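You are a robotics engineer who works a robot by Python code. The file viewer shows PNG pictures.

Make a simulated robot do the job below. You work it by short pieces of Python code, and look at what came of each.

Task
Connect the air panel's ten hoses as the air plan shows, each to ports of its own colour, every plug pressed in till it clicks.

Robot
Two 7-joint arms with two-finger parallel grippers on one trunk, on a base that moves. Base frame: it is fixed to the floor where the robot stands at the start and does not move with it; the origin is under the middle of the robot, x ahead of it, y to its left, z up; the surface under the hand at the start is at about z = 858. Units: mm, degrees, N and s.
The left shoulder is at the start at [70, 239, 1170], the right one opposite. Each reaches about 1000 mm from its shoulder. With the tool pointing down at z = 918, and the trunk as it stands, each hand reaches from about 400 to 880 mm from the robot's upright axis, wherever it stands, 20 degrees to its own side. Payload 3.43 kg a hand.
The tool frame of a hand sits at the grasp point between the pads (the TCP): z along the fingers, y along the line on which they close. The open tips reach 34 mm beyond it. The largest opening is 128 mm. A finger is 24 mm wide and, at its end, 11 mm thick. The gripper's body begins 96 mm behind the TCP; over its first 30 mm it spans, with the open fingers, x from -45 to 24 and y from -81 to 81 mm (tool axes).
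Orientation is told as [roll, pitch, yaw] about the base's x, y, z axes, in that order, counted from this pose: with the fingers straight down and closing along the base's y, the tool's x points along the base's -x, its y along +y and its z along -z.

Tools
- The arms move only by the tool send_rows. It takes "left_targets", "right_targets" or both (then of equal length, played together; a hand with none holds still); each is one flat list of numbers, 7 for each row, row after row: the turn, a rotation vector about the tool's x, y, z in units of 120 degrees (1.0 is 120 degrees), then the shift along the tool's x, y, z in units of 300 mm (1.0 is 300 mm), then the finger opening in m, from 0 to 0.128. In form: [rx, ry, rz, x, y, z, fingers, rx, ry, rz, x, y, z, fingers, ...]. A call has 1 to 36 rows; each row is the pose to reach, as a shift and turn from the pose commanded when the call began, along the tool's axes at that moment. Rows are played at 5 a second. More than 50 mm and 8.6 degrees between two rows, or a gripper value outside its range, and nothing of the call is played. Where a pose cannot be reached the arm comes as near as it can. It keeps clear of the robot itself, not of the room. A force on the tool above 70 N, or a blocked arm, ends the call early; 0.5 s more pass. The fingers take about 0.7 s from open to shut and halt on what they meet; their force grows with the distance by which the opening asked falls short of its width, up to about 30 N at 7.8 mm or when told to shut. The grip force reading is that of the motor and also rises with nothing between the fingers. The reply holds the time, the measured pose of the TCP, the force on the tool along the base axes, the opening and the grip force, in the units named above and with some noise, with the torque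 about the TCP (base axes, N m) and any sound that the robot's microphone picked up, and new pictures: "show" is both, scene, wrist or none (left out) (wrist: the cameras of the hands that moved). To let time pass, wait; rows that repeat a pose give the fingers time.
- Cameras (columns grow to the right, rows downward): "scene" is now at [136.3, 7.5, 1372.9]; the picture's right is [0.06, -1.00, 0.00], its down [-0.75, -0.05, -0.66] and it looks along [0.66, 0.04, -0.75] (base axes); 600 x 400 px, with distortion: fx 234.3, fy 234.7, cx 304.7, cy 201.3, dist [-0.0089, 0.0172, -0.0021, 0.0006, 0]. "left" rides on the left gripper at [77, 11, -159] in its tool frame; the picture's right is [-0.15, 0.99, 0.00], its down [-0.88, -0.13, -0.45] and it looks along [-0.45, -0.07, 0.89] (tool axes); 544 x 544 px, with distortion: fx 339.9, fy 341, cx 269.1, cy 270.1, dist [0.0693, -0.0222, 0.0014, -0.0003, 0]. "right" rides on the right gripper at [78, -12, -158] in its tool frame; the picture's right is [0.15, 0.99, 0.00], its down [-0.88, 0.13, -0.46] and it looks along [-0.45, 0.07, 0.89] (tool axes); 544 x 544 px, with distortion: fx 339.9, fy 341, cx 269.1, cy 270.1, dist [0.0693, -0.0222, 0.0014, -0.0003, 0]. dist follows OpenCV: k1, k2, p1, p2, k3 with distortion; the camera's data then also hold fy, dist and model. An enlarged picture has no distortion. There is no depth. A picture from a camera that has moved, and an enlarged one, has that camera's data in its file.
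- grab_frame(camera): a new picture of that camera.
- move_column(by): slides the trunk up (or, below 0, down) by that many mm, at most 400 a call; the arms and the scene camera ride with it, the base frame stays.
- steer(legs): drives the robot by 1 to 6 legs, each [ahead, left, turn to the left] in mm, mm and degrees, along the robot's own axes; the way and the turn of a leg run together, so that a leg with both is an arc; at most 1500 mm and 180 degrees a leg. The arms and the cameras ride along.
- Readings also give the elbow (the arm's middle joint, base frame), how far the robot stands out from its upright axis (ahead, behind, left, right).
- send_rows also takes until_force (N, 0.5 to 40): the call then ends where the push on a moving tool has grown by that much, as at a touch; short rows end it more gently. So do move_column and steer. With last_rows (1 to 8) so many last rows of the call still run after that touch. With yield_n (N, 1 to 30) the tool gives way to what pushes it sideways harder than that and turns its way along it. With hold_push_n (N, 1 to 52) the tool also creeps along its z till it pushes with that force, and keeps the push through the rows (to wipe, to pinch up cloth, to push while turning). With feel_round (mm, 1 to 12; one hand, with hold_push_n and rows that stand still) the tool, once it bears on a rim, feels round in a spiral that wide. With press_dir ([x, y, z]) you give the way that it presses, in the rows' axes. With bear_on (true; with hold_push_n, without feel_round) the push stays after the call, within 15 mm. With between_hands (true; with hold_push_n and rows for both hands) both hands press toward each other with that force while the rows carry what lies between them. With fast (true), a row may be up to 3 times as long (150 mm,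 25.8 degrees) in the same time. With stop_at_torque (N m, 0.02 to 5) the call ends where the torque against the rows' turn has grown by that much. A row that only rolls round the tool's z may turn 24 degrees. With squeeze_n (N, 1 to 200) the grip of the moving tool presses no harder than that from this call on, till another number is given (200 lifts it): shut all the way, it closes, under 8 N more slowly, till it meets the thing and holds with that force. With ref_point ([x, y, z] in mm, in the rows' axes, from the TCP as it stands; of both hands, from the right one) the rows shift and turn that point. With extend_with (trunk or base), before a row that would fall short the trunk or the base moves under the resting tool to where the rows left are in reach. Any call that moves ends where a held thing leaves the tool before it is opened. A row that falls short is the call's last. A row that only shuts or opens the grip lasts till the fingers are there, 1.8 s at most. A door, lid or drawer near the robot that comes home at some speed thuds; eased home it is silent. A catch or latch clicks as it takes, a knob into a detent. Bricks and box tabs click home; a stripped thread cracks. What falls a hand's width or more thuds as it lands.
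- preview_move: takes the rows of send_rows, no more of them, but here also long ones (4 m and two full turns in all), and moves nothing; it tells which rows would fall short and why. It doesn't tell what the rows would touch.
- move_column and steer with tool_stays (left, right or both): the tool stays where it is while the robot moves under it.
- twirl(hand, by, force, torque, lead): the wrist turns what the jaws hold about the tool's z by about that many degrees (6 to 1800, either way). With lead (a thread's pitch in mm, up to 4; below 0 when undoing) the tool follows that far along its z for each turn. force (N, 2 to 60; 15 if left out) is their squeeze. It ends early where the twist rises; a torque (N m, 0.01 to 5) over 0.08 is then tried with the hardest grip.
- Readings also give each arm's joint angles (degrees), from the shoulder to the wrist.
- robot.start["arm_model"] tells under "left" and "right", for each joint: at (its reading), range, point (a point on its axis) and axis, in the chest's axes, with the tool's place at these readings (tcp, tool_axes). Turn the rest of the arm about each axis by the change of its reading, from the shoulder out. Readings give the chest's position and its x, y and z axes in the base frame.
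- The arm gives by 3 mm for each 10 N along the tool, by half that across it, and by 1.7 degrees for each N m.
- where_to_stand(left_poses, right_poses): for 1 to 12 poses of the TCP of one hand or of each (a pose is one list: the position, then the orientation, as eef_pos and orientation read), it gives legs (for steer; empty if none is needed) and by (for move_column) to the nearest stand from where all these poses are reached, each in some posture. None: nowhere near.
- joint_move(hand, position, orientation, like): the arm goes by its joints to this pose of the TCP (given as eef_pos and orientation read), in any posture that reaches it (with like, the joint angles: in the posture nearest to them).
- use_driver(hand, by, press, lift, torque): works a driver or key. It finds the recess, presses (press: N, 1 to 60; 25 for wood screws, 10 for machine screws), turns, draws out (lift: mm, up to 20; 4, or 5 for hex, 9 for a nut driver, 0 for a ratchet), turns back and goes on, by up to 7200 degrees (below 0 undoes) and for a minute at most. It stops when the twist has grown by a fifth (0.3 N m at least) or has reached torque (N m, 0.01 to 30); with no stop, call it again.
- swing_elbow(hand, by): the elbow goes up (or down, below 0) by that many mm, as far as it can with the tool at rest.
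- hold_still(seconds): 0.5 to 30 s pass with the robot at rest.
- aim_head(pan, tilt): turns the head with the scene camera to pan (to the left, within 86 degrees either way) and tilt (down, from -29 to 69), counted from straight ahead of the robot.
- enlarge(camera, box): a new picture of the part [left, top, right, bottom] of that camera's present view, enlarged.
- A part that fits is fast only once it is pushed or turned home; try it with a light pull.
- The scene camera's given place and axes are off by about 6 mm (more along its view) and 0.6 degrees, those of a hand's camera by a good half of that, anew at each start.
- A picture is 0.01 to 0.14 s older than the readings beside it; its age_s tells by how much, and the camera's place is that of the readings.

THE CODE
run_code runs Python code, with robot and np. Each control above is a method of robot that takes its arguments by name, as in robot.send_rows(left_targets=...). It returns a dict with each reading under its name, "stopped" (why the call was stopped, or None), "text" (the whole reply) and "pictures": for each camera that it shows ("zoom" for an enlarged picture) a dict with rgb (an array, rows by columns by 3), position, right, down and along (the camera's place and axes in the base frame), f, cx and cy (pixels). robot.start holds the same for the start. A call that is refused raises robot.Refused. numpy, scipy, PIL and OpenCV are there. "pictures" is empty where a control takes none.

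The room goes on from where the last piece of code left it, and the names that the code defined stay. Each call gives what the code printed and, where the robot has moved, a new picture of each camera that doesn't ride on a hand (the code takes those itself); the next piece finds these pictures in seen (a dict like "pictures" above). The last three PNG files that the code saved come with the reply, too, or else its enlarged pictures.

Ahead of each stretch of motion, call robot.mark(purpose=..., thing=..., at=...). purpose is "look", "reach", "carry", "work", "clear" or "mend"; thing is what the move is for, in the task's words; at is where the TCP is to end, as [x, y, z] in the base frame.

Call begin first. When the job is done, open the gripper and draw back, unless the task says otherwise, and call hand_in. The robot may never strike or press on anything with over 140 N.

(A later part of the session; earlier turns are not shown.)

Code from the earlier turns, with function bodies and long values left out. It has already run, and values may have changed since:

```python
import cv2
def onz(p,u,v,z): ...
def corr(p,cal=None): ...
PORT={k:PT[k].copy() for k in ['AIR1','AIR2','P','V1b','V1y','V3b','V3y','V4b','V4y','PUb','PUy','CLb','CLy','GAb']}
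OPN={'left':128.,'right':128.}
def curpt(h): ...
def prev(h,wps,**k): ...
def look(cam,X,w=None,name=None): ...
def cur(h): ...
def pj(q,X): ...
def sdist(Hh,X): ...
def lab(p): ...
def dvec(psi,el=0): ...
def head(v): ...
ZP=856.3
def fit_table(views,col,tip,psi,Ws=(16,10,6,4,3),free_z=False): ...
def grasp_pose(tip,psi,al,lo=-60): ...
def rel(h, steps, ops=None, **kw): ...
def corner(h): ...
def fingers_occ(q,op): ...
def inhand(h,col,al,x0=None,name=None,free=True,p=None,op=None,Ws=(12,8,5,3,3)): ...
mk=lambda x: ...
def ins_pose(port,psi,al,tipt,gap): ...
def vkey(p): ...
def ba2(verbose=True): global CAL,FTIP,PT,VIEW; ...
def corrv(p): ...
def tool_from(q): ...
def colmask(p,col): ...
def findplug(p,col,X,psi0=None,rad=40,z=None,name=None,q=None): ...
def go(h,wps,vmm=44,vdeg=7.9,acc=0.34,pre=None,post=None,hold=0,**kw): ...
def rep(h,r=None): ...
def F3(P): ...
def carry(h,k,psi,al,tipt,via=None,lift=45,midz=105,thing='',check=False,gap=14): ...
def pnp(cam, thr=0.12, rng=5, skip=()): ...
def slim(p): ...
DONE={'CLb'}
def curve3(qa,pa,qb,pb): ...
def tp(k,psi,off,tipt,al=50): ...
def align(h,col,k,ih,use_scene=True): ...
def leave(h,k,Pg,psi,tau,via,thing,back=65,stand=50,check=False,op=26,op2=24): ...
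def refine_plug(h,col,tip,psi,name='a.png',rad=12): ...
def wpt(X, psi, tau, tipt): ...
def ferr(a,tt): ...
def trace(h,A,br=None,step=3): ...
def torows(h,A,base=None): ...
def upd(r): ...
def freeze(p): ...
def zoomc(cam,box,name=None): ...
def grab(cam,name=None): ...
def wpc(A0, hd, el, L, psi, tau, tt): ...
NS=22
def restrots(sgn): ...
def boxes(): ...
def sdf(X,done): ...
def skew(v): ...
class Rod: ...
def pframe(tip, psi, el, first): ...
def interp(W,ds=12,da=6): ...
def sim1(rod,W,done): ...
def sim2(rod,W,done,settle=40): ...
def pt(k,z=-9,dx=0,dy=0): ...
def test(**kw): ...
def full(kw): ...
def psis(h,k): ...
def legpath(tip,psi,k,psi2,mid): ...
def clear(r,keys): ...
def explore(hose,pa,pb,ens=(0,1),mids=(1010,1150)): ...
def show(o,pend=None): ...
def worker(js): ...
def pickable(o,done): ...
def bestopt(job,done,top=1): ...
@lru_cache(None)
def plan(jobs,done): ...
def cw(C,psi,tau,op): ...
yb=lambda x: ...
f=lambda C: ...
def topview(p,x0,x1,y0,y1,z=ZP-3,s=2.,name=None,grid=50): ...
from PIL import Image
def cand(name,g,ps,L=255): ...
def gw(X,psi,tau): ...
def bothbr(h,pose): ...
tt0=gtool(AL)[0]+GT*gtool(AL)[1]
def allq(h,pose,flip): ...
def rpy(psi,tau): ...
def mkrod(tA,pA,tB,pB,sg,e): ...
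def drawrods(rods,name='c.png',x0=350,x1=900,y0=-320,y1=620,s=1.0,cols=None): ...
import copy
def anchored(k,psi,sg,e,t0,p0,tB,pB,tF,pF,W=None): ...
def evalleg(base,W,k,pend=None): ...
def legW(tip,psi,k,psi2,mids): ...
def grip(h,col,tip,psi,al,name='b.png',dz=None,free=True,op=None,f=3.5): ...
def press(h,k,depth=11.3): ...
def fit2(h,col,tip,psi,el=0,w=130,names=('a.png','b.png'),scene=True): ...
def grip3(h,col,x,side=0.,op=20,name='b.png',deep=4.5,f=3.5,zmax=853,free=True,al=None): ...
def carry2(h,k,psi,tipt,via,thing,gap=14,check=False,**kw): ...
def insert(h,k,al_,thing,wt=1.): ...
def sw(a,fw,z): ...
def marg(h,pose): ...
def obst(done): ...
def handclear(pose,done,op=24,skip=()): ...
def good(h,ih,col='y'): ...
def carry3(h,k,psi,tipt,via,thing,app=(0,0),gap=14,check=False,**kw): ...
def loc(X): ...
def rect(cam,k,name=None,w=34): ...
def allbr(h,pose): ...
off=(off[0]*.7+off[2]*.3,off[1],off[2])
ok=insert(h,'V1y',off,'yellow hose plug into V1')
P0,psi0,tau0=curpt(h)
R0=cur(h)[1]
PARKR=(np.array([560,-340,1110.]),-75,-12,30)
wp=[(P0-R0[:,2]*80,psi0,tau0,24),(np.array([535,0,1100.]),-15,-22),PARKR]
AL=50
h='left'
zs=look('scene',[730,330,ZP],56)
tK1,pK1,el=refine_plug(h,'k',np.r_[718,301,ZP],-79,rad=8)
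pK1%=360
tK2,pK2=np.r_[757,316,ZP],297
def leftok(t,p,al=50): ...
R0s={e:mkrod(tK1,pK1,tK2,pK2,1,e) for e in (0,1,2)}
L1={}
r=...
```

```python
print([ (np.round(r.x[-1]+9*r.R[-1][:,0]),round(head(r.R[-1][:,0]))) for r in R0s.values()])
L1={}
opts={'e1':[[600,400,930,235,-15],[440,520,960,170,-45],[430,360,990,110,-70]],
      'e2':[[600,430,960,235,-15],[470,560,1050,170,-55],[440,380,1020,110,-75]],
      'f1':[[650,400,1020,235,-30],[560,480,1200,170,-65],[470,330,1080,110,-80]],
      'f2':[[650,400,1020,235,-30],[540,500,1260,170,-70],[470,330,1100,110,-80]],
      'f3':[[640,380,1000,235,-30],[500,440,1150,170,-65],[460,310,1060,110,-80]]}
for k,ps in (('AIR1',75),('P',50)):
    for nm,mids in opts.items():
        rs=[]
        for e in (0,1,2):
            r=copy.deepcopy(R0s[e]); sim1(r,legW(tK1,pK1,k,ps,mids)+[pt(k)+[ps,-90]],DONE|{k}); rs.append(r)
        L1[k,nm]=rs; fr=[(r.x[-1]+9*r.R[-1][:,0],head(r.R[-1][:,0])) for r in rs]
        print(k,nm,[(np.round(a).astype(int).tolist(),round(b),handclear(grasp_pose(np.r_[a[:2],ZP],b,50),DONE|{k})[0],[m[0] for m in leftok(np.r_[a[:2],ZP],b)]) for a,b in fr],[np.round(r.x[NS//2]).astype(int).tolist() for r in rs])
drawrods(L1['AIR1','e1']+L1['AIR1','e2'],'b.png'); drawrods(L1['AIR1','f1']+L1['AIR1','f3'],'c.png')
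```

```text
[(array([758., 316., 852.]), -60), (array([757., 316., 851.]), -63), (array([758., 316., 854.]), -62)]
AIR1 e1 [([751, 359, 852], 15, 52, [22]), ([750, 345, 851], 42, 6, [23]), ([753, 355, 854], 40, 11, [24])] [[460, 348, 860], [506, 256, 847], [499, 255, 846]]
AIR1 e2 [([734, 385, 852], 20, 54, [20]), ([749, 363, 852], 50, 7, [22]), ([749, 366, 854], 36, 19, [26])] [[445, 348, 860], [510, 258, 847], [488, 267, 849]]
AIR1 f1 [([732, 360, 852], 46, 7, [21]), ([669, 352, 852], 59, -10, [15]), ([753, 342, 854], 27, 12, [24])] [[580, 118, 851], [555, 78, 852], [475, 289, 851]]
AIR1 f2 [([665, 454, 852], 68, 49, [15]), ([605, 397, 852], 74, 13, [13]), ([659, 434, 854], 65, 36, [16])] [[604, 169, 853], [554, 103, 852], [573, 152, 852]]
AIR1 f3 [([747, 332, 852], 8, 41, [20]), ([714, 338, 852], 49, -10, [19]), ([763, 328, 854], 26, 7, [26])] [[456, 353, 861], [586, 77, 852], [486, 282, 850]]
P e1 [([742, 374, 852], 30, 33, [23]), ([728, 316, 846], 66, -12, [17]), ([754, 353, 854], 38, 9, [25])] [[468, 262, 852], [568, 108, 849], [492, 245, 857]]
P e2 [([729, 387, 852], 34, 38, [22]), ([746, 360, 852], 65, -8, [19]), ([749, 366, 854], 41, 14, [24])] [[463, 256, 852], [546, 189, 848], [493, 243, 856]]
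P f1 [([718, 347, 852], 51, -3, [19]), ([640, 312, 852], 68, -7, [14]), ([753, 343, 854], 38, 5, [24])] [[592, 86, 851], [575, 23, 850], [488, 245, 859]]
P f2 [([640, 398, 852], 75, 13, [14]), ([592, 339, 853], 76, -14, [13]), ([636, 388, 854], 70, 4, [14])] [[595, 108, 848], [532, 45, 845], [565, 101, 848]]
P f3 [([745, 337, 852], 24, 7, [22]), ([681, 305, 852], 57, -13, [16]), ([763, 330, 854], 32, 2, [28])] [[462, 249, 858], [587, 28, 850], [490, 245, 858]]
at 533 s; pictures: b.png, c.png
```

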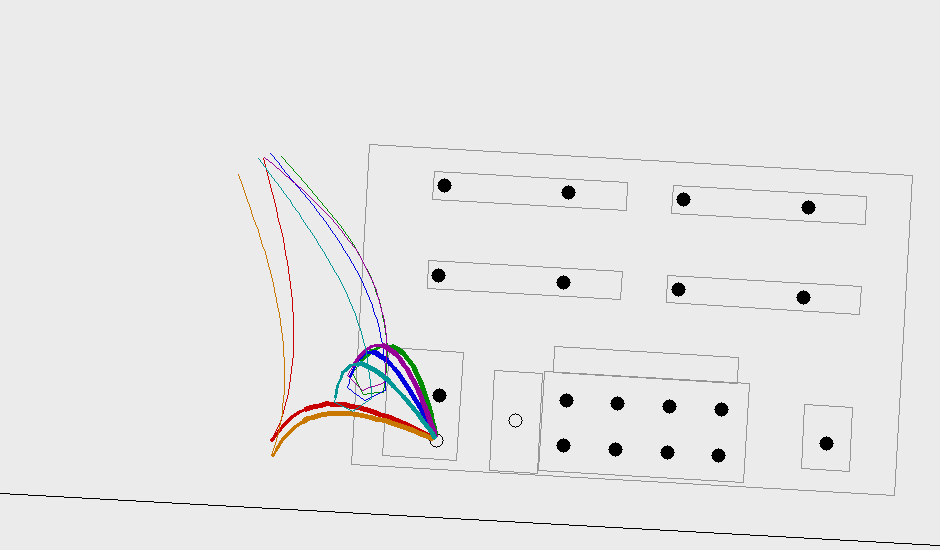

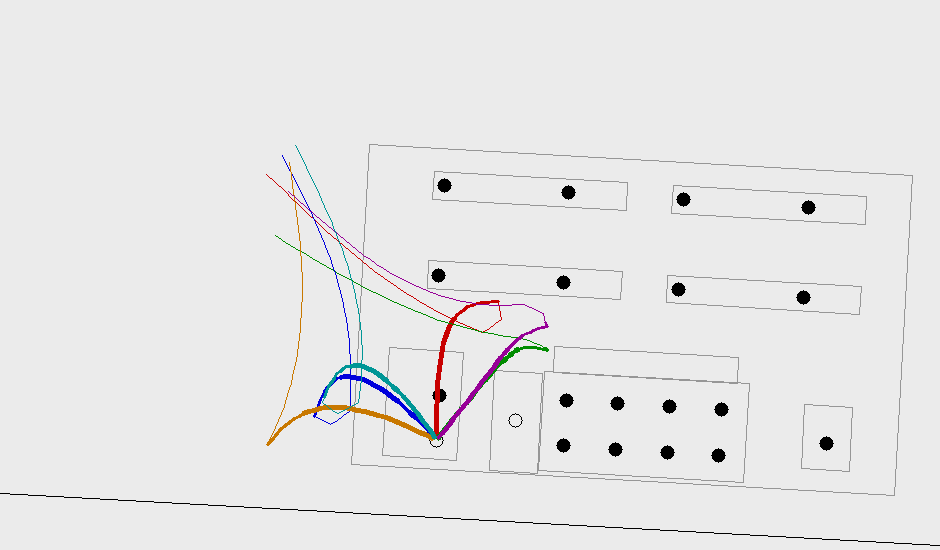

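```python
opts={'e3':[[600,430,930,235,-15],[430,590,980,170,-45],[420,380,985,110,-70]],
      'e4':[[590,420,920,245,-10],[400,560,950,190,-35],[400,360,975,120,-70]],
      'e5':[[610,450,960,240,-15],[460,600,1080,180,-55],[420,400,1000,115,-75]]}
for nm,mids in opts.items():
    rs=[]
    for e in (0,1,2):
        r=copy.deepcopy(R0s[e]); sim1(r,legW(tK1,pK1,'AIR1',75,mids)+[pt('AIR1')+[75,-90]],DONE|{'AIR1'}); rs.append(r)
    L1['AIR1',nm]=rs; fr=[(r.x[-1]+9*r.R[-1][:,0],head(r.R[-1][:,0])) for r in rs]
    print(nm,[(np.round(a).astype(int).tolist(),round(b),handclear(grasp_pose(np.r_[a[:2],ZP],b,50),DONE|{'AIR1'})[0],[m[0] for m in leftok(np.r_[a[:2],ZP],b)]) for a,b in fr],[np.round(r.x[NS//2]).astype(int).tolist() for r in rs])
    wp=[(grasp_pose(tK1,pK1,50,lo=0)[0]+[0,0,45],pK1,46)]+[wpt(m[:3],m[3],50+m[4],tt0) for m in mids]+[ins_pose(PORT['AIR1'],75,50,tt0,50)]
    prev(h,wp)
def evalleg2(base,W,k):
    outs=[];own=[]
    for r0 in base:
        r=copy.deepcopy(r0); sim2(r,W,DONE,settle=20)
        V=r.X[:-12]-PORT[k]; m=(V[:,2]>-14)&(V[:,2]<30); own.append(np.hypot(V[m,0],V[m,1]).min() if m.any() else 99)
        sim2(r,[W[-1],pt(k)+[W[-1][3],-90]],DONE,settle=20); outs.append(r.X.copy())
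    print('own',np.round(own),'hp',[np.round(o[33]).astype(int).tolist() for o in outs]); return outs
DONE.add('AIR1'); O={}
base=L1['AIR1','e3']; ft=np.mean([r.x[-1]+9*r.R[-1][:,0] for r in base],0); ft[2]=ZP; fp=np.mean([head(r.R[-1][:,0]) for r in base])
for ps in (10,45,75):
    print(ps,end=' '); O[ps]=evalleg2(base,legW(ft,fp,'P',ps,[[620,260,1050,(fp+ps)/2,-45]]),'P')
DONE.discard('AIR1'); drawrods(O[10]+O[75],'c.png')
```

```text
e3 [([736, 394, 852], 21, 59, [21, 1]), ([736, 374, 852], 49, 17, [20]), ([745, 379, 854], 43, 20, [23])] [[448, 351, 860], [504, 257, 846], [500, 252, 847]]
32 rows: every row is in reach
e4 [([722, 416, 852], 26, 63, [20, 1]), ([720, 378, 850], 52, 13, [20]), ([733, 373, 854], 43, 12, [23])] [[437, 351, 860], [496, 249, 848], [487, 255, 847]]
32 rows: left hand would fall short: row 25, 26 (row 25: joint 4 at its end (1 is at the shoulder); short by 13.0 mm and 4.0 degrees; another posture of the arm reaches the last pose; with extend_with the robot looks for a place from which the rows are in reach)
e5 [([707, 433, 852], 29, 67, [18, 2]), ([726, 412, 852], 60, 37, [20]), ([727, 408, 854], 39, 54, [24])] [[427, 350, 860], [513, 253, 847], [472, 282, 850]]
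32 rows: every row is in reach
10 own [149. 148. 127.] hp [[640, 191, 868], [534, 291, 866], [572, 268, 856]]
45 own [136.  29.  62.] hp [[639, 194, 868], [535, 78, 847], [559, 14, 871]]
75 own [117.  66.  59.] hp [[647, 159, 877], [568, 11, 866], [565, 3, 862]]
at 533 s; pictures: scene, c.png
```

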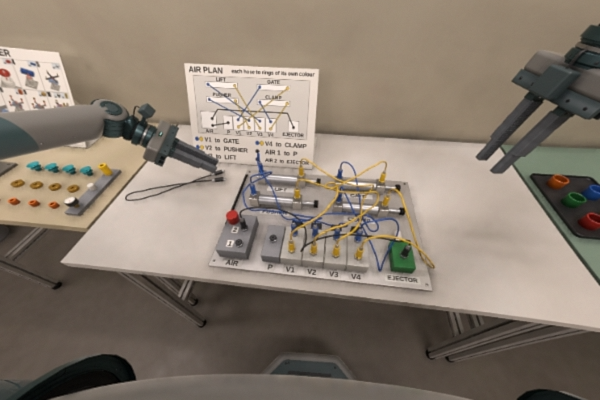

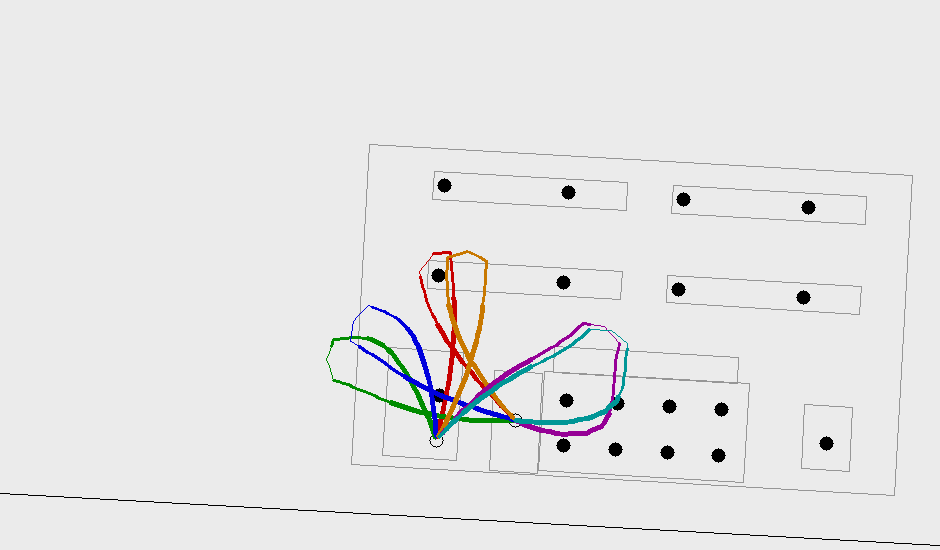

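```python
ih=grip3(h,'k',np.r_[tK1-1.0*dvec(pK1),pK1,0],op=22,deep=5.5,free=False)
if ih: print(good(h,ih,'k'))
```

```text
left t 536.4 pos [711.1 341.5 881.9] psi 281.7 tau 50.2 F [0.4, -0.4, 0.3] open 21.8 grip 0.1 q [  85   61 -106   80  146  -53   93]
   ["stopped in row 6 (left hand): the force on the tool changed by as much as was asked; the commanded pose now lies on the row's line, as far along as the tool got"]
   err [ 0.7 -1.1  6.2]
corner [714.8 323.4 850.9]
left t 537.6 pos [709.8 341.9 881.1] psi 281.8 tau 50.2 F [1.4, -0.7, 1.2] open 12.6 grip 30.0 q [  85   61 -106   80  146  -53   93]
  fit n [[16, 9, 7]] inl 0.97
  in hand: along 1.49 side 0.40 up 0.00 yaw 0.86 pitch 0.00 tip [ 9.63  0.4  50.44]
True
at 538 s; pictures: scene, b.png
```

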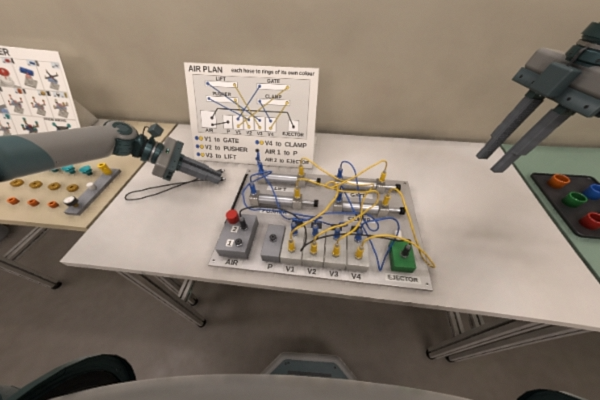

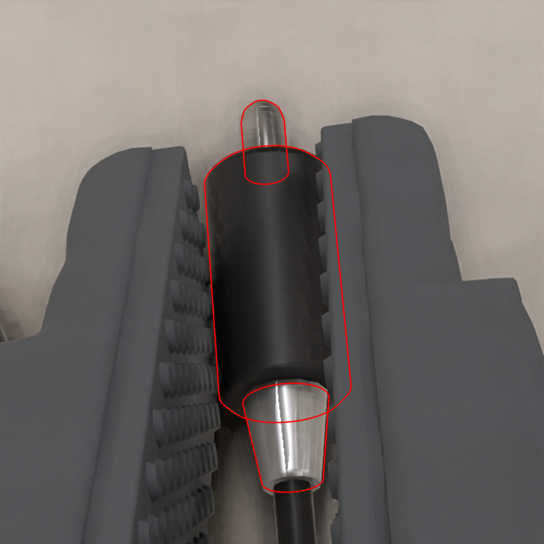

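```python
tt=ih[0]; P0,psi0,tau0=curpt(h)
via=[(P0+[0,0,45],psi0,tau0-4)]+[wpt(m[:3],m[3],50+m[4],tt) for m in opts['e5']]
ok=carry2(h,'AIR1',76,tt,via,'black hose plug to AIR 1')
if ok: off=align(h,'k','AIR1',ih)
zoomc('scene',[100,130,370,309],'c.png');
```

```text
33 rows: every row is in reach
left t 544.8 pos [467.4 207.7 962.1] psi 76.3 tau -39.9 F [-0.5, 0.6, -0.7] open 12.5 grip 30.1 q [ 107   68 -118  130  122  -51  -59]
   err [ 2.1 -0.3 -2.6]
  pnp left 2 ['AIR1', 'P'] [-1.37 -0.05 -0.21 -0.01 -0.03  0.  ] worst 1.4
  pnp scene 2  [ 0.05  0.05  0.04 -0.    0.   -0.  ] worst 0.1
  fit n [[19, 8, 7], [4, 37, 4]] inl 0.82
  offset: model [ 1.06  1.38 11.9 ] [ 0.66 -0.11]  fit [ 0.65  2.43 11.86] [0.02 2.56] along view 0.73
at 545 s; pictures: scene, a.png, b.png, c.png
```

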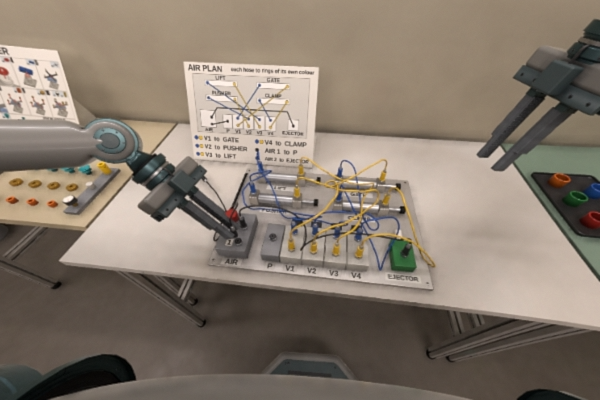

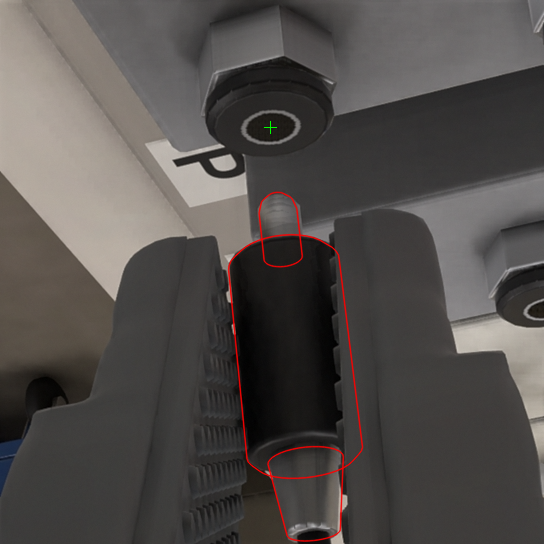

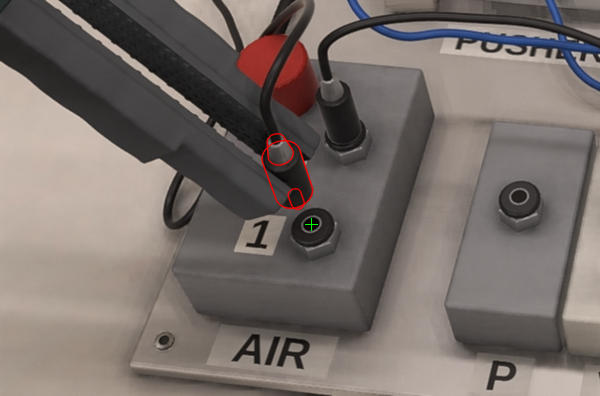

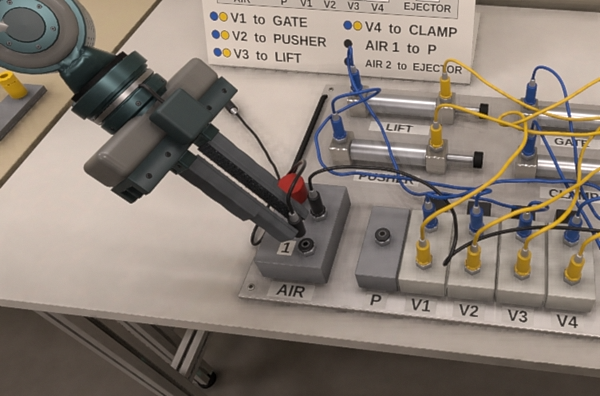

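```python
off=align(h,'k','AIR1',ih)
off=((off[0]+off[2])/2,off[1],off[2])
ok=insert(h,'AIR1',off,'black hose plug into AIR 1',wt=0.5); print(ok,DONE)
zs=look('scene',[720,380,ZP],56,'a.png'); look('scene',PORT['AIR1']+[20,20,10],60,'b.png');
```

```text
pnp left 2 ['AIR1', 'P'] [-1.37 -0.04 -0.21 -0.01 -0.03  0.  ] worst 1.4
  pnp scene 2  [ 0.05  0.05  0.04 -0.    0.   -0.  ] worst 0.1
  fit n [[18, 8, 7], [4, 38, 4]] inl 0.85
  offset: model [ 1.06  1.38 11.9 ] [ 0.66 -0.11]  fit [ 0.59  2.42 11.87] [-0.03  2.57] along view 0.70
left t 546.9 pos [465.5 207.3 948.2] psi 76.2 tau -41.3 F [1.0, 0.6, 4.9] open 12.5 grip 30.7 q [ 105   68 -118  129  121  -49  -61]
   depth 1.4
left t 548.8 pos [466.2 209.  940.2] psi 76.1 tau -41.7 F [-1.8, 3.0, 18.0] open 12.5 grip 30.3 q [ 104   68 -119  129  122  -48  -63]
   ['heard: snap']
left t 549.7 pos [466.3 207.8 941. ] psi 75.9 tau -40.8 F [-2.2, 0.2, -5.0] open 12.5 grip 29.8 q [ 104   68 -119  129  121  -48  -61]
True {'V4y', 'LIb', 'CLb', 'V3b', 'EJ', 'GAb', 'V1y', 'LIy', 'V2y', 'PUy', 'GAy', 'V4b', 'V2b', 'V1b', 'V3y', 'AIR2', 'PUb', 'CLy', 'AIR1'}
at 550 s; pictures: scene, c.png, a.png, b.png
```

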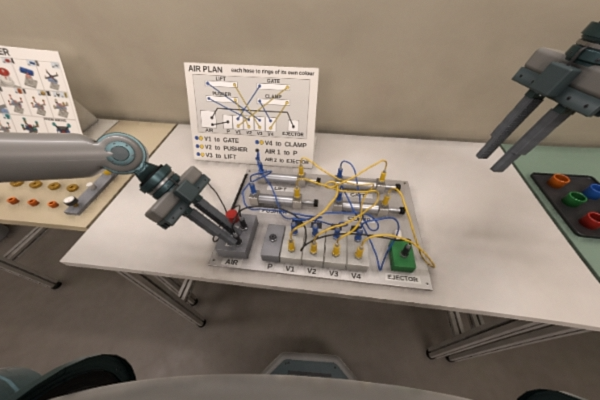

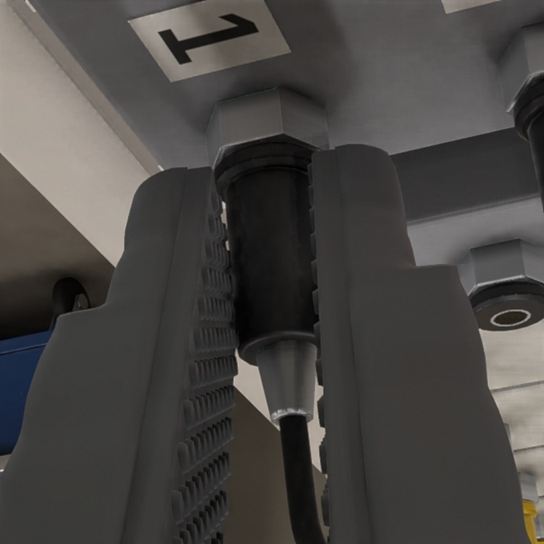

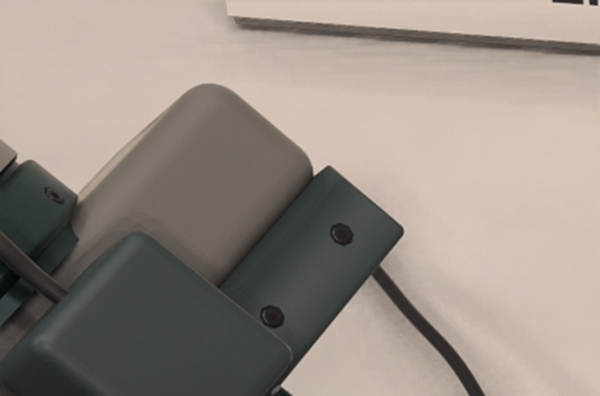

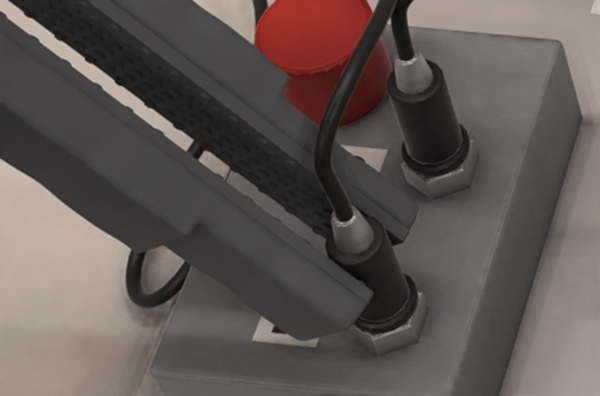

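```python
qs=corr(zs); a=onz(qs,378,270,855); b=onz(qs,440,342,852); print(a,b,head(a-b))
pK2=head(a-b)+3; tK2=a+50*dvec(pK2); tK2[2]=ZP
Pg,psi,tau=grasp_pose(tK2,pK2,AL,lo=-100); print(tK2,handclear((Pg,psi,tau),DONE),marg(h,(Pg,psi,tau)))
wp=leave(h,'AIR1',Pg,psi,tau,[(np.array([560,320,1060.]),62,0),(Pg+[-15,-5,135],psi+4,38)],'black hose second plug',stand=65,op=21,op2=26)
zs=look('scene',tK2-22*dvec(pK2),56); tK2,pK2=findplug(zs,'k',tK2-22*dvec(pK2),pK2,rad=25,name='b.png'); tK2[2]=ZP
tip2,psi2,el=refine_plug(h,'k',tK2,pK2,rad=10); print(handclear(grasp_pose(tip2,psi2,AL),DONE))
zoomc('scene',[130,130,330,283],'c.png');
```

```text
[693.1 349.5 855. ] [667.7 323.4 852. ] 45.70316524388239
[726.1 387.  856.3] (19, 'PUb') 21
16 rows: every row is in reach
left t 555.5 pos [698.1 357.6 946.5] psi 49.0 tau 50.1 F [0.3, 0.3, -0.7] open 25.4 grip 0.0 q [ 107   40 -127  118   49  -93  -46]
   err [0.6 3.2 0.2]
  fit n [[10, 70, 7]] inl 0.97
  plug tip [729.2 386.9 856.3] psi 44.9 score 352
  fit n [[23, 72, 16]] inl 0.79
  plug tip [731.1 388.9 856.3] psi 44.9 score 329
  refined [731.1 388.9  44.9] z 856.3 free fit z 849.7 el 4.3
(22, 'PUb')
at 556 s; pictures: scene, b.png, a.png, c.png
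```

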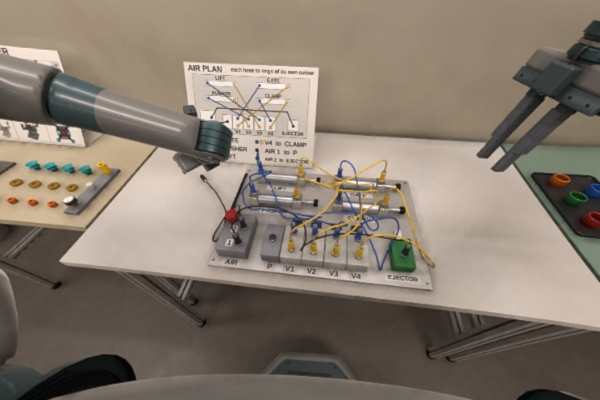

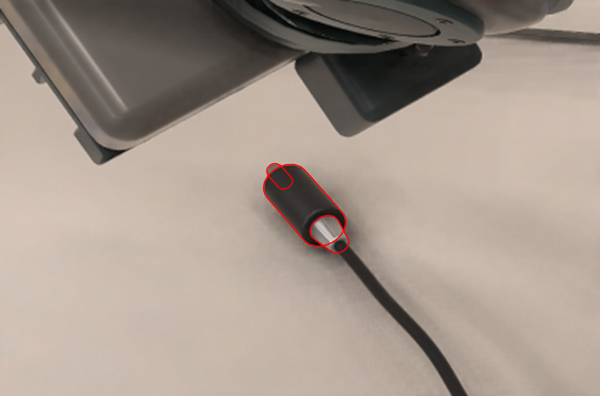

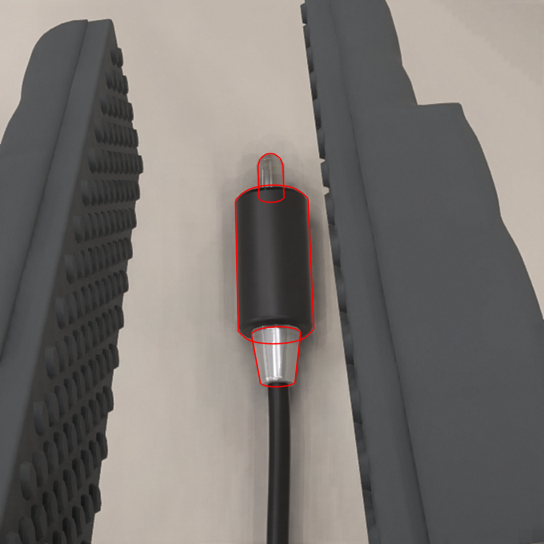

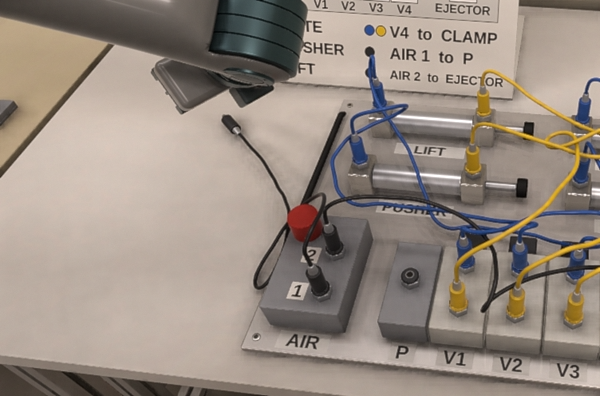

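```python
base=[]
for e in (0,1,2):
    r=copy.deepcopy(L1['AIR1','e5'][e]); ft=r.x[-1]+9*r.R[-1][:,0]; fp=head(r.R[-1][:,0])
    sim2(r,[[ft[0],ft[1],ZP,fp,0],[*tip2,psi2,0]],DONE,settle=20); base.append(r)
zs=zoomc('scene',[180,160,300,270]); qs=corr(zs); im=zs['rgb'].copy()
for r,c in zip(base,[(255,0,0),(0,200,0),(255,0,255)]): cv2.polylines(im,[np.round(pj(qs,r.X)).astype(np.int32)],False,c,1)
Image.fromarray(im).save('a.png')
O={}
for nm,mids in {'lo':[[620,270,1040,45,-45]],'hi':[[620,300,1100,45,-35],[500,140,1200,45,-70]],'front':[[560,380,1020,45,-35],[420,200,1080,45,-70]]}.items():
    for ps in (10,45,75):
        mm=[m[:3]+[45+(ps-45)*(i+1)/(len(mids)+1),m[4]] for i,m in enumerate(mids)]
        print(nm,ps,end=' '); O[nm,ps]=evalleg2(base,legW(tip2,psi2,'P',ps,mm),'P')
        print('      knob',[round(np.hypot(np.maximum(np.hypot(o[:,0]-529,o[:,1]-213)-14,0),np.maximum(o[:,2]-917,0)).min()) for o in O[nm,ps]])
drawrods(O['hi',45]+O['hi',75],'b.png'); drawrods(O['lo',45]+O['lo',75],'c.png')
```

```text
lo 10 own [148. 163. 126.] hp [[635, 195, 863], [532, 296, 871], [566, 270, 854]]
      knob [41, 26, 2]
lo 45 own [137.  28.  54.] hp [[638, 194, 867], [544, 76, 857], [538, 131, 846]]
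      knob [42, 68, 51]
lo 75 own [117.  66.  60.] hp [[647, 159, 877], [568, 12, 865], [565, 5, 862]]
      knob [64, 67, 67]
hi 10 own [ 68.  99. 168.] hp [[413, -24, 866], [288, 135, 1069], [275, 146, 884]]
      knob [72, 71, 72]
hi 45 own [80. 85. 83.] hp [[431, -38, 896], [385, 15, 853], [432, -23, 889]]
      knob [71, 71, 70]
hi 75 own [78. 81. 73.] hp [[606, 32, 887], [493, -31, 890], [495, -31, 890]]
      knob [68, 69, 69]
front 10 own [ 68.  99. 167.] hp [[413, -24, 866], [259, 134, 970], [273, 137, 886]]
      knob [72, 72, 72]
front 45 own [ 80.  99. 155.] hp [[431, -38, 896], [262, 105, 959], [273, 118, 888]]
      knob [71, 72, 73]
front 75 own [ 76.  99. 143.] hp [[450, -39, 895], [273, 73, 949], [276, 103, 888]]
      knob [71, 72, 73]
at 556 s; pictures: a.png, b.png, c.png
```

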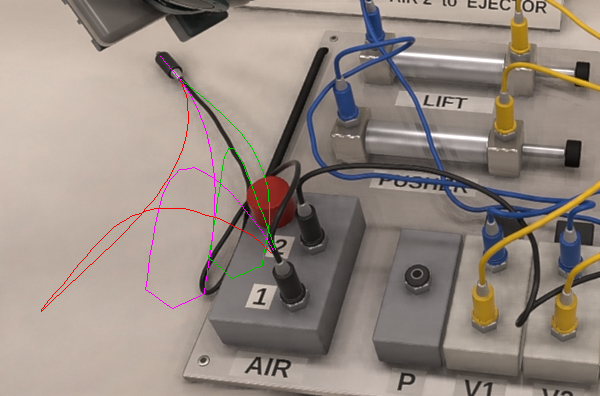

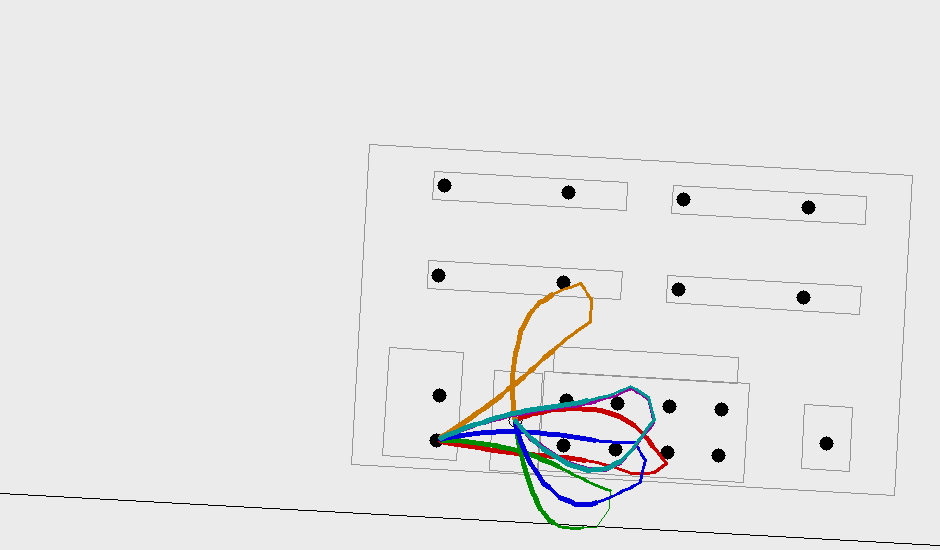

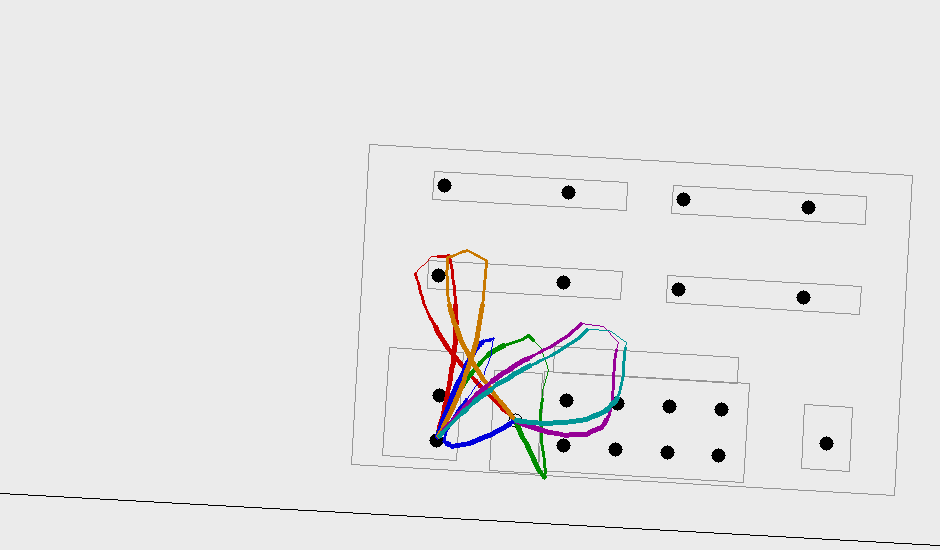

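```python
AL=48
ih=grip3(h,'k',np.r_[tip2-1.5*dvec(psi2),psi2,0],op=24,deep=5.5,free=False)
ok=ih is not None and good(h,ih,'k') and ih[2][0]>-0.8; print(ok)
if ok:
    tt=ih[0]; P0,psi0,tau0=curpt(h)
    via=[(P0+[0,0,45],psi0,tau0-4),wpt([660,335,1060],47,20,tt),wpt([540,190,1200],51,-12,tt),wpt([482,106,1070],54,-33,tt)]
    ok=carry2(h,'P',55,tt,via,'black hose plug to P')
    if ok: off=align(h,'k','P',ih)
    zoomc('scene',[150,150,400,316],'c.png')
```

```text
left t 559.2 pos [698.8 356.4 880.8] psi 45.0 tau 48.2 F [0.5, 1.0, 1.1] open 24.0 grip 0.0 q [  97   42 -124  116   41  -90  -49]
   ["stopped in row 6 (left hand): the force on the tool changed by as much as was asked; the commanded pose now lies on the row's line, as far along as the tool got"]
   err [-1.  -1.2  4.4]
corner [710.9 368.7 849.2]
left t 560.5 pos [698.1 356.9 884.7] psi 45.0 tau 48.1 F [-0.1, 0.4, 0.1] open 12.6 grip 30.0 q [  97   42 -124  116   41  -90  -50]
  fit n [[18, 9, 7]] inl 0.95
  in hand: along 4.06 side -0.05 up 0.00 yaw -0.15 pitch 0.00 tip [11.9  -0.05 51.58]
False
at 561 s; pictures: scene, b.png
```

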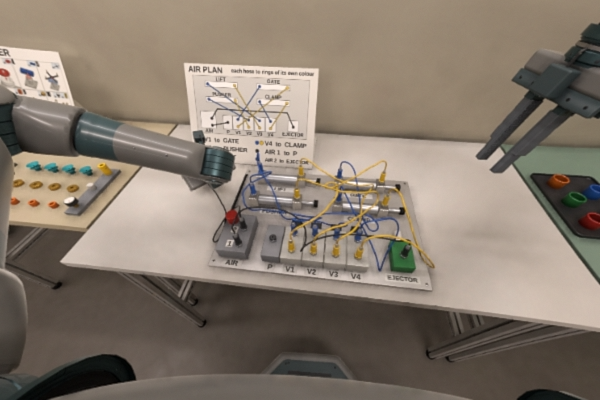

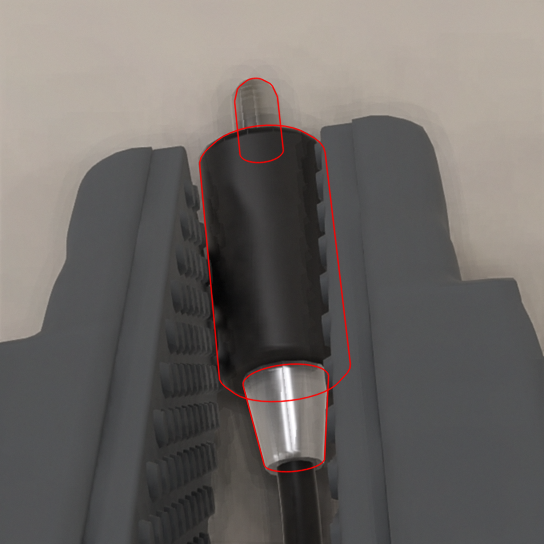

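```python
print([np.round(corner(h),1) for _ in range(3)])
ih2=inhand(h,'k',AL,x0=ih[2],name='b.png',free=True)
look('scene',tip2-22*dvec(psi2),40,'a.png');
```

```text
[array([710.1, 369.3, 853.1]), array([710.1, 369.3, 853.1]), array([710.1, 369.3, 853.1])]
  fit n [[18, 9, 8]] inl 0.97
  in hand: along 3.03 side 0.00 up 1.82 yaw -0.38 pitch 0.28 tip [12.57  0.   49.6 ]
at 561 s; pictures: b.png, a.png
```

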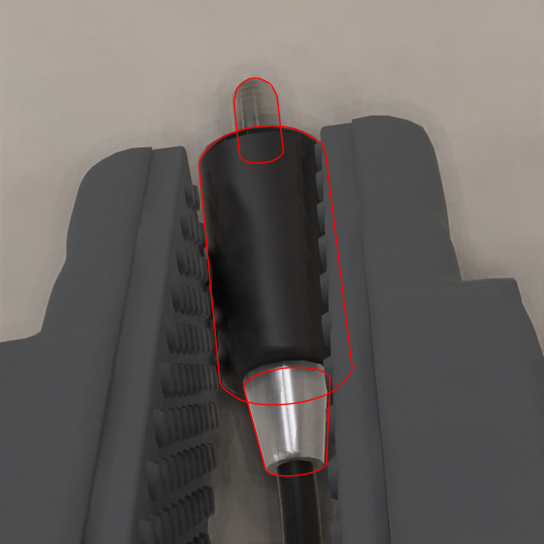

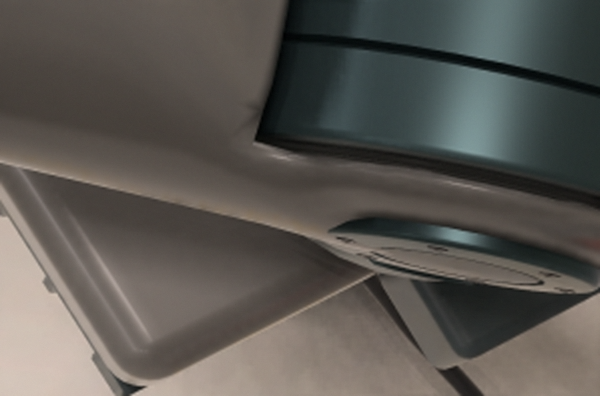

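```python
ih=((ih[0]+ih2[0])/2,ih[1],(ih[2]+ih2[2])/2)
tt=ih[0]; P0,psi0,tau0=curpt(h)
via=[(P0+[0,0,45],psi0,tau0-4),wpt([660,335,1060],47,20,tt),wpt([540,190,1200],51,-12,tt),wpt([482,106,1070],54,-33,tt)]
ok=carry2(h,'P',55,tt,via,'black hose plug to P')
if ok: off=align(h,'k','P',ih)
zoomc('scene',[150,150,400,316],'c.png');
```

```text
20 rows: every row is in reach
left t 565.2 pos [489.7 124.2 957.3] psi 54.8 tau -42.1 F [0.4, -0.3, 0.1] open 12.5 grip 29.5 q [  93   51 -103  119  127  -61  -71]
   err [-4.5 -0.8 -3.3]
  pnp left 1 ['P'] [-0.15 -0.34 -0.07  0.01 -0.   -0.  ] worst 0.3
  pnp scene 0  [0. 0. 0. 0. 0. 0.] worst 0.0
  fit n [[20, 2, 5], [0, 44, 2]] inl 0.83
  offset: model [-3.83  0.07 10.99] [-0.04 -0.14]  fit [-3.69  0.03 10.7 ] [1.64 1.81] along view -0.10
at 565 s; pictures: scene, a.png, b.png, c.png
```

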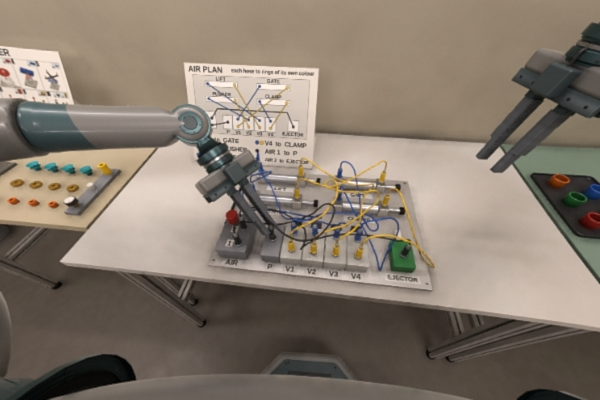

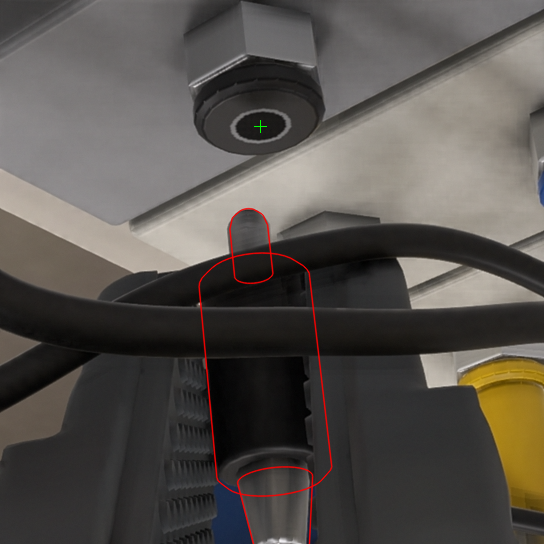

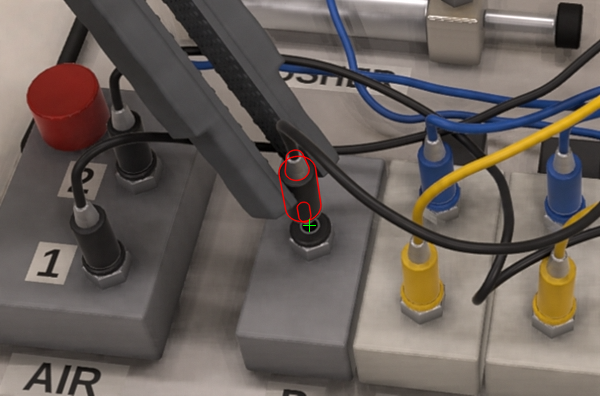

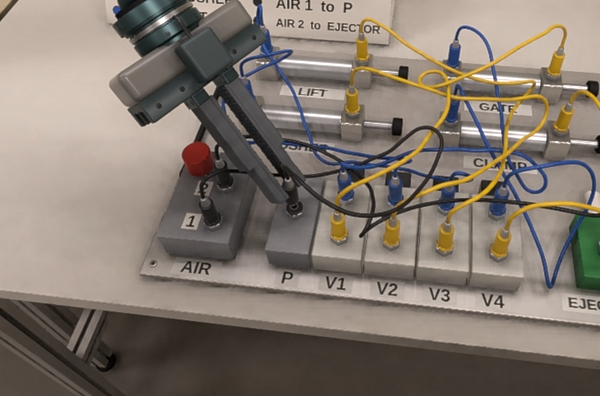

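```python
off=align(h,'k','P',ih)
off=((off[0]+off[2])/2,off[1],off[2])
ok=insert(h,'P',off,'black hose plug into P',wt=0.4); print(ok,len(DONE))
look('scene',PORT['P']+[0,10,10],50,'b.png');
```

```text
pnp left 1 ['P'] [-0.15 -0.34 -0.07  0.01 -0.   -0.  ] worst 0.3
  pnp scene 0  [0. 0. 0. 0. 0. 0.] worst 0.0
  fit n [[20, 2, 5], [0, 43, 2]] inl 0.83
  offset: model [-3.83  0.07 10.99] [-0.04 -0.14]  fit [-3.78  0.   10.66] [1.5  1.76] along view -0.18
left t 567.2 pos [495.7 127.  944.3] psi 54.6 tau -42.5 F [-2.7, 1.6, 4.7] open 12.5 grip 30.7 q [  92   50 -103  117  127  -61  -73]
   depth 2.0
left t 568.8 pos [496.3 125.7 935.8] psi 54.5 tau -42.8 F [-4.6, 1.8, 13.3] open 12.5 grip 29.8 q [  90   50 -103  116  126  -61  -74]
   ['heard: snap']
left t 569.7 pos [495.2 124.8 938.2] psi 54.6 tau -42.3 F [-4.7, 0.5, -1.3] open 12.5 grip 29.7 q [  91   50 -103  117  126  -61  -73]
left t 570.4 pos [494.6 125.6 937.7] psi 54.6 tau -42.1 F [-3.8, 0.1, -3.4] open 12.5 grip 30.3 q [  91   50 -103  117  126  -61  -73]
True 20
at 570 s; pictures: scene, a.png, c.png, b.png
```

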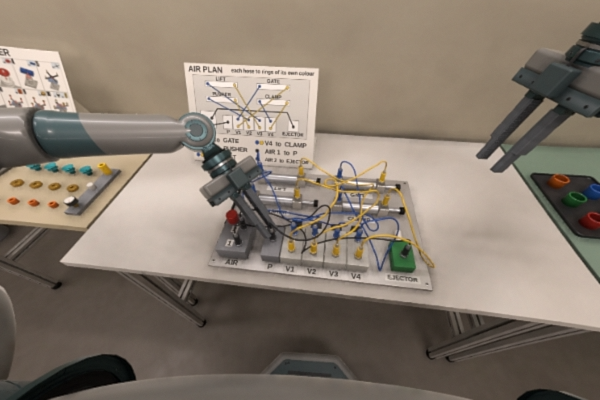

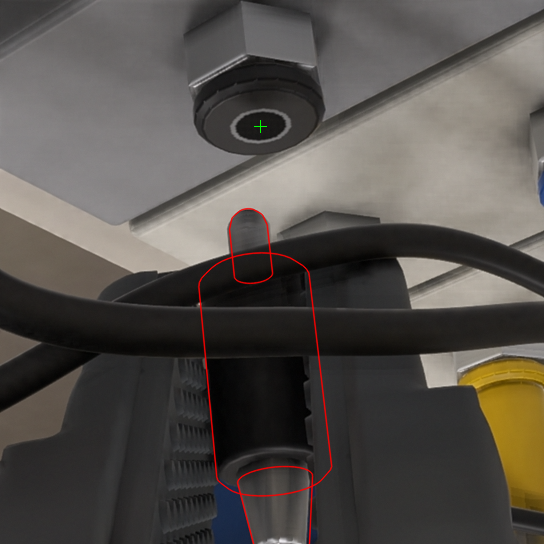

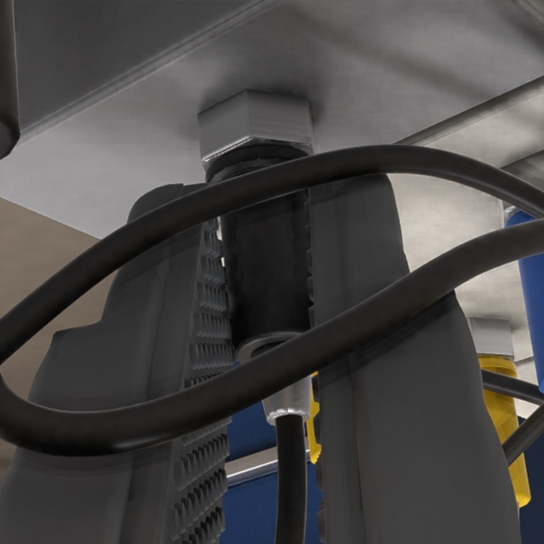

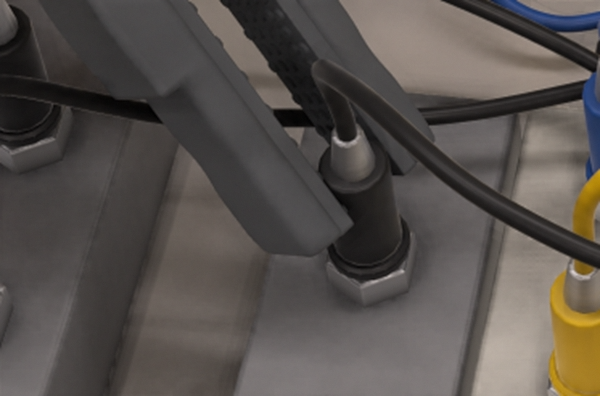

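```python
P0,psi0,tau0=curpt(h); R0=cur(h)[1]; OPN[h]=24
PARKL=(np.array([540,350,1110.]),72,-18,30)
wp=[(P0-R0[:,2]*80,psi0,tau0,24),(np.array([540,240,1075.]),62,-30),PARKL]
r=prev(h,wp)
if 'every row' in r['text']:
    robot.mark(purpose='clear',thing='black hose plug in P',at=F3(PARKL[0])); go(h,wp,pre=24)
keys=['AIR1','AIR2','P','V1b','V2b','V3b','V4b','V1y','V2y','V3y','V4y','EJ','PUb','PUy','LIb','LIy','CLb','CLy','GAb','GAy']
ims=[rect('scene',k) for k in keys]
Image.fromarray(np.hstack(ims[:7])).save('a.png'); Image.fromarray(np.hstack(ims[7:14])).save('b.png'); Image.fromarray(np.hstack(ims[14:])).save('c.png')
```

```text
9 rows: every row is in reach
left t 574.3 pos [ 539.7  350.4 1110.5] psi 72.2 tau -18.1 F [-0.6, 0.5, 0.4] open 29.5 grip 0.0 q [115  68 -98 112 121 -93 -62]
   err [-0.3  0.4  0.5]
at 574 s; pictures: scene, a.png, b.png, c.png
```

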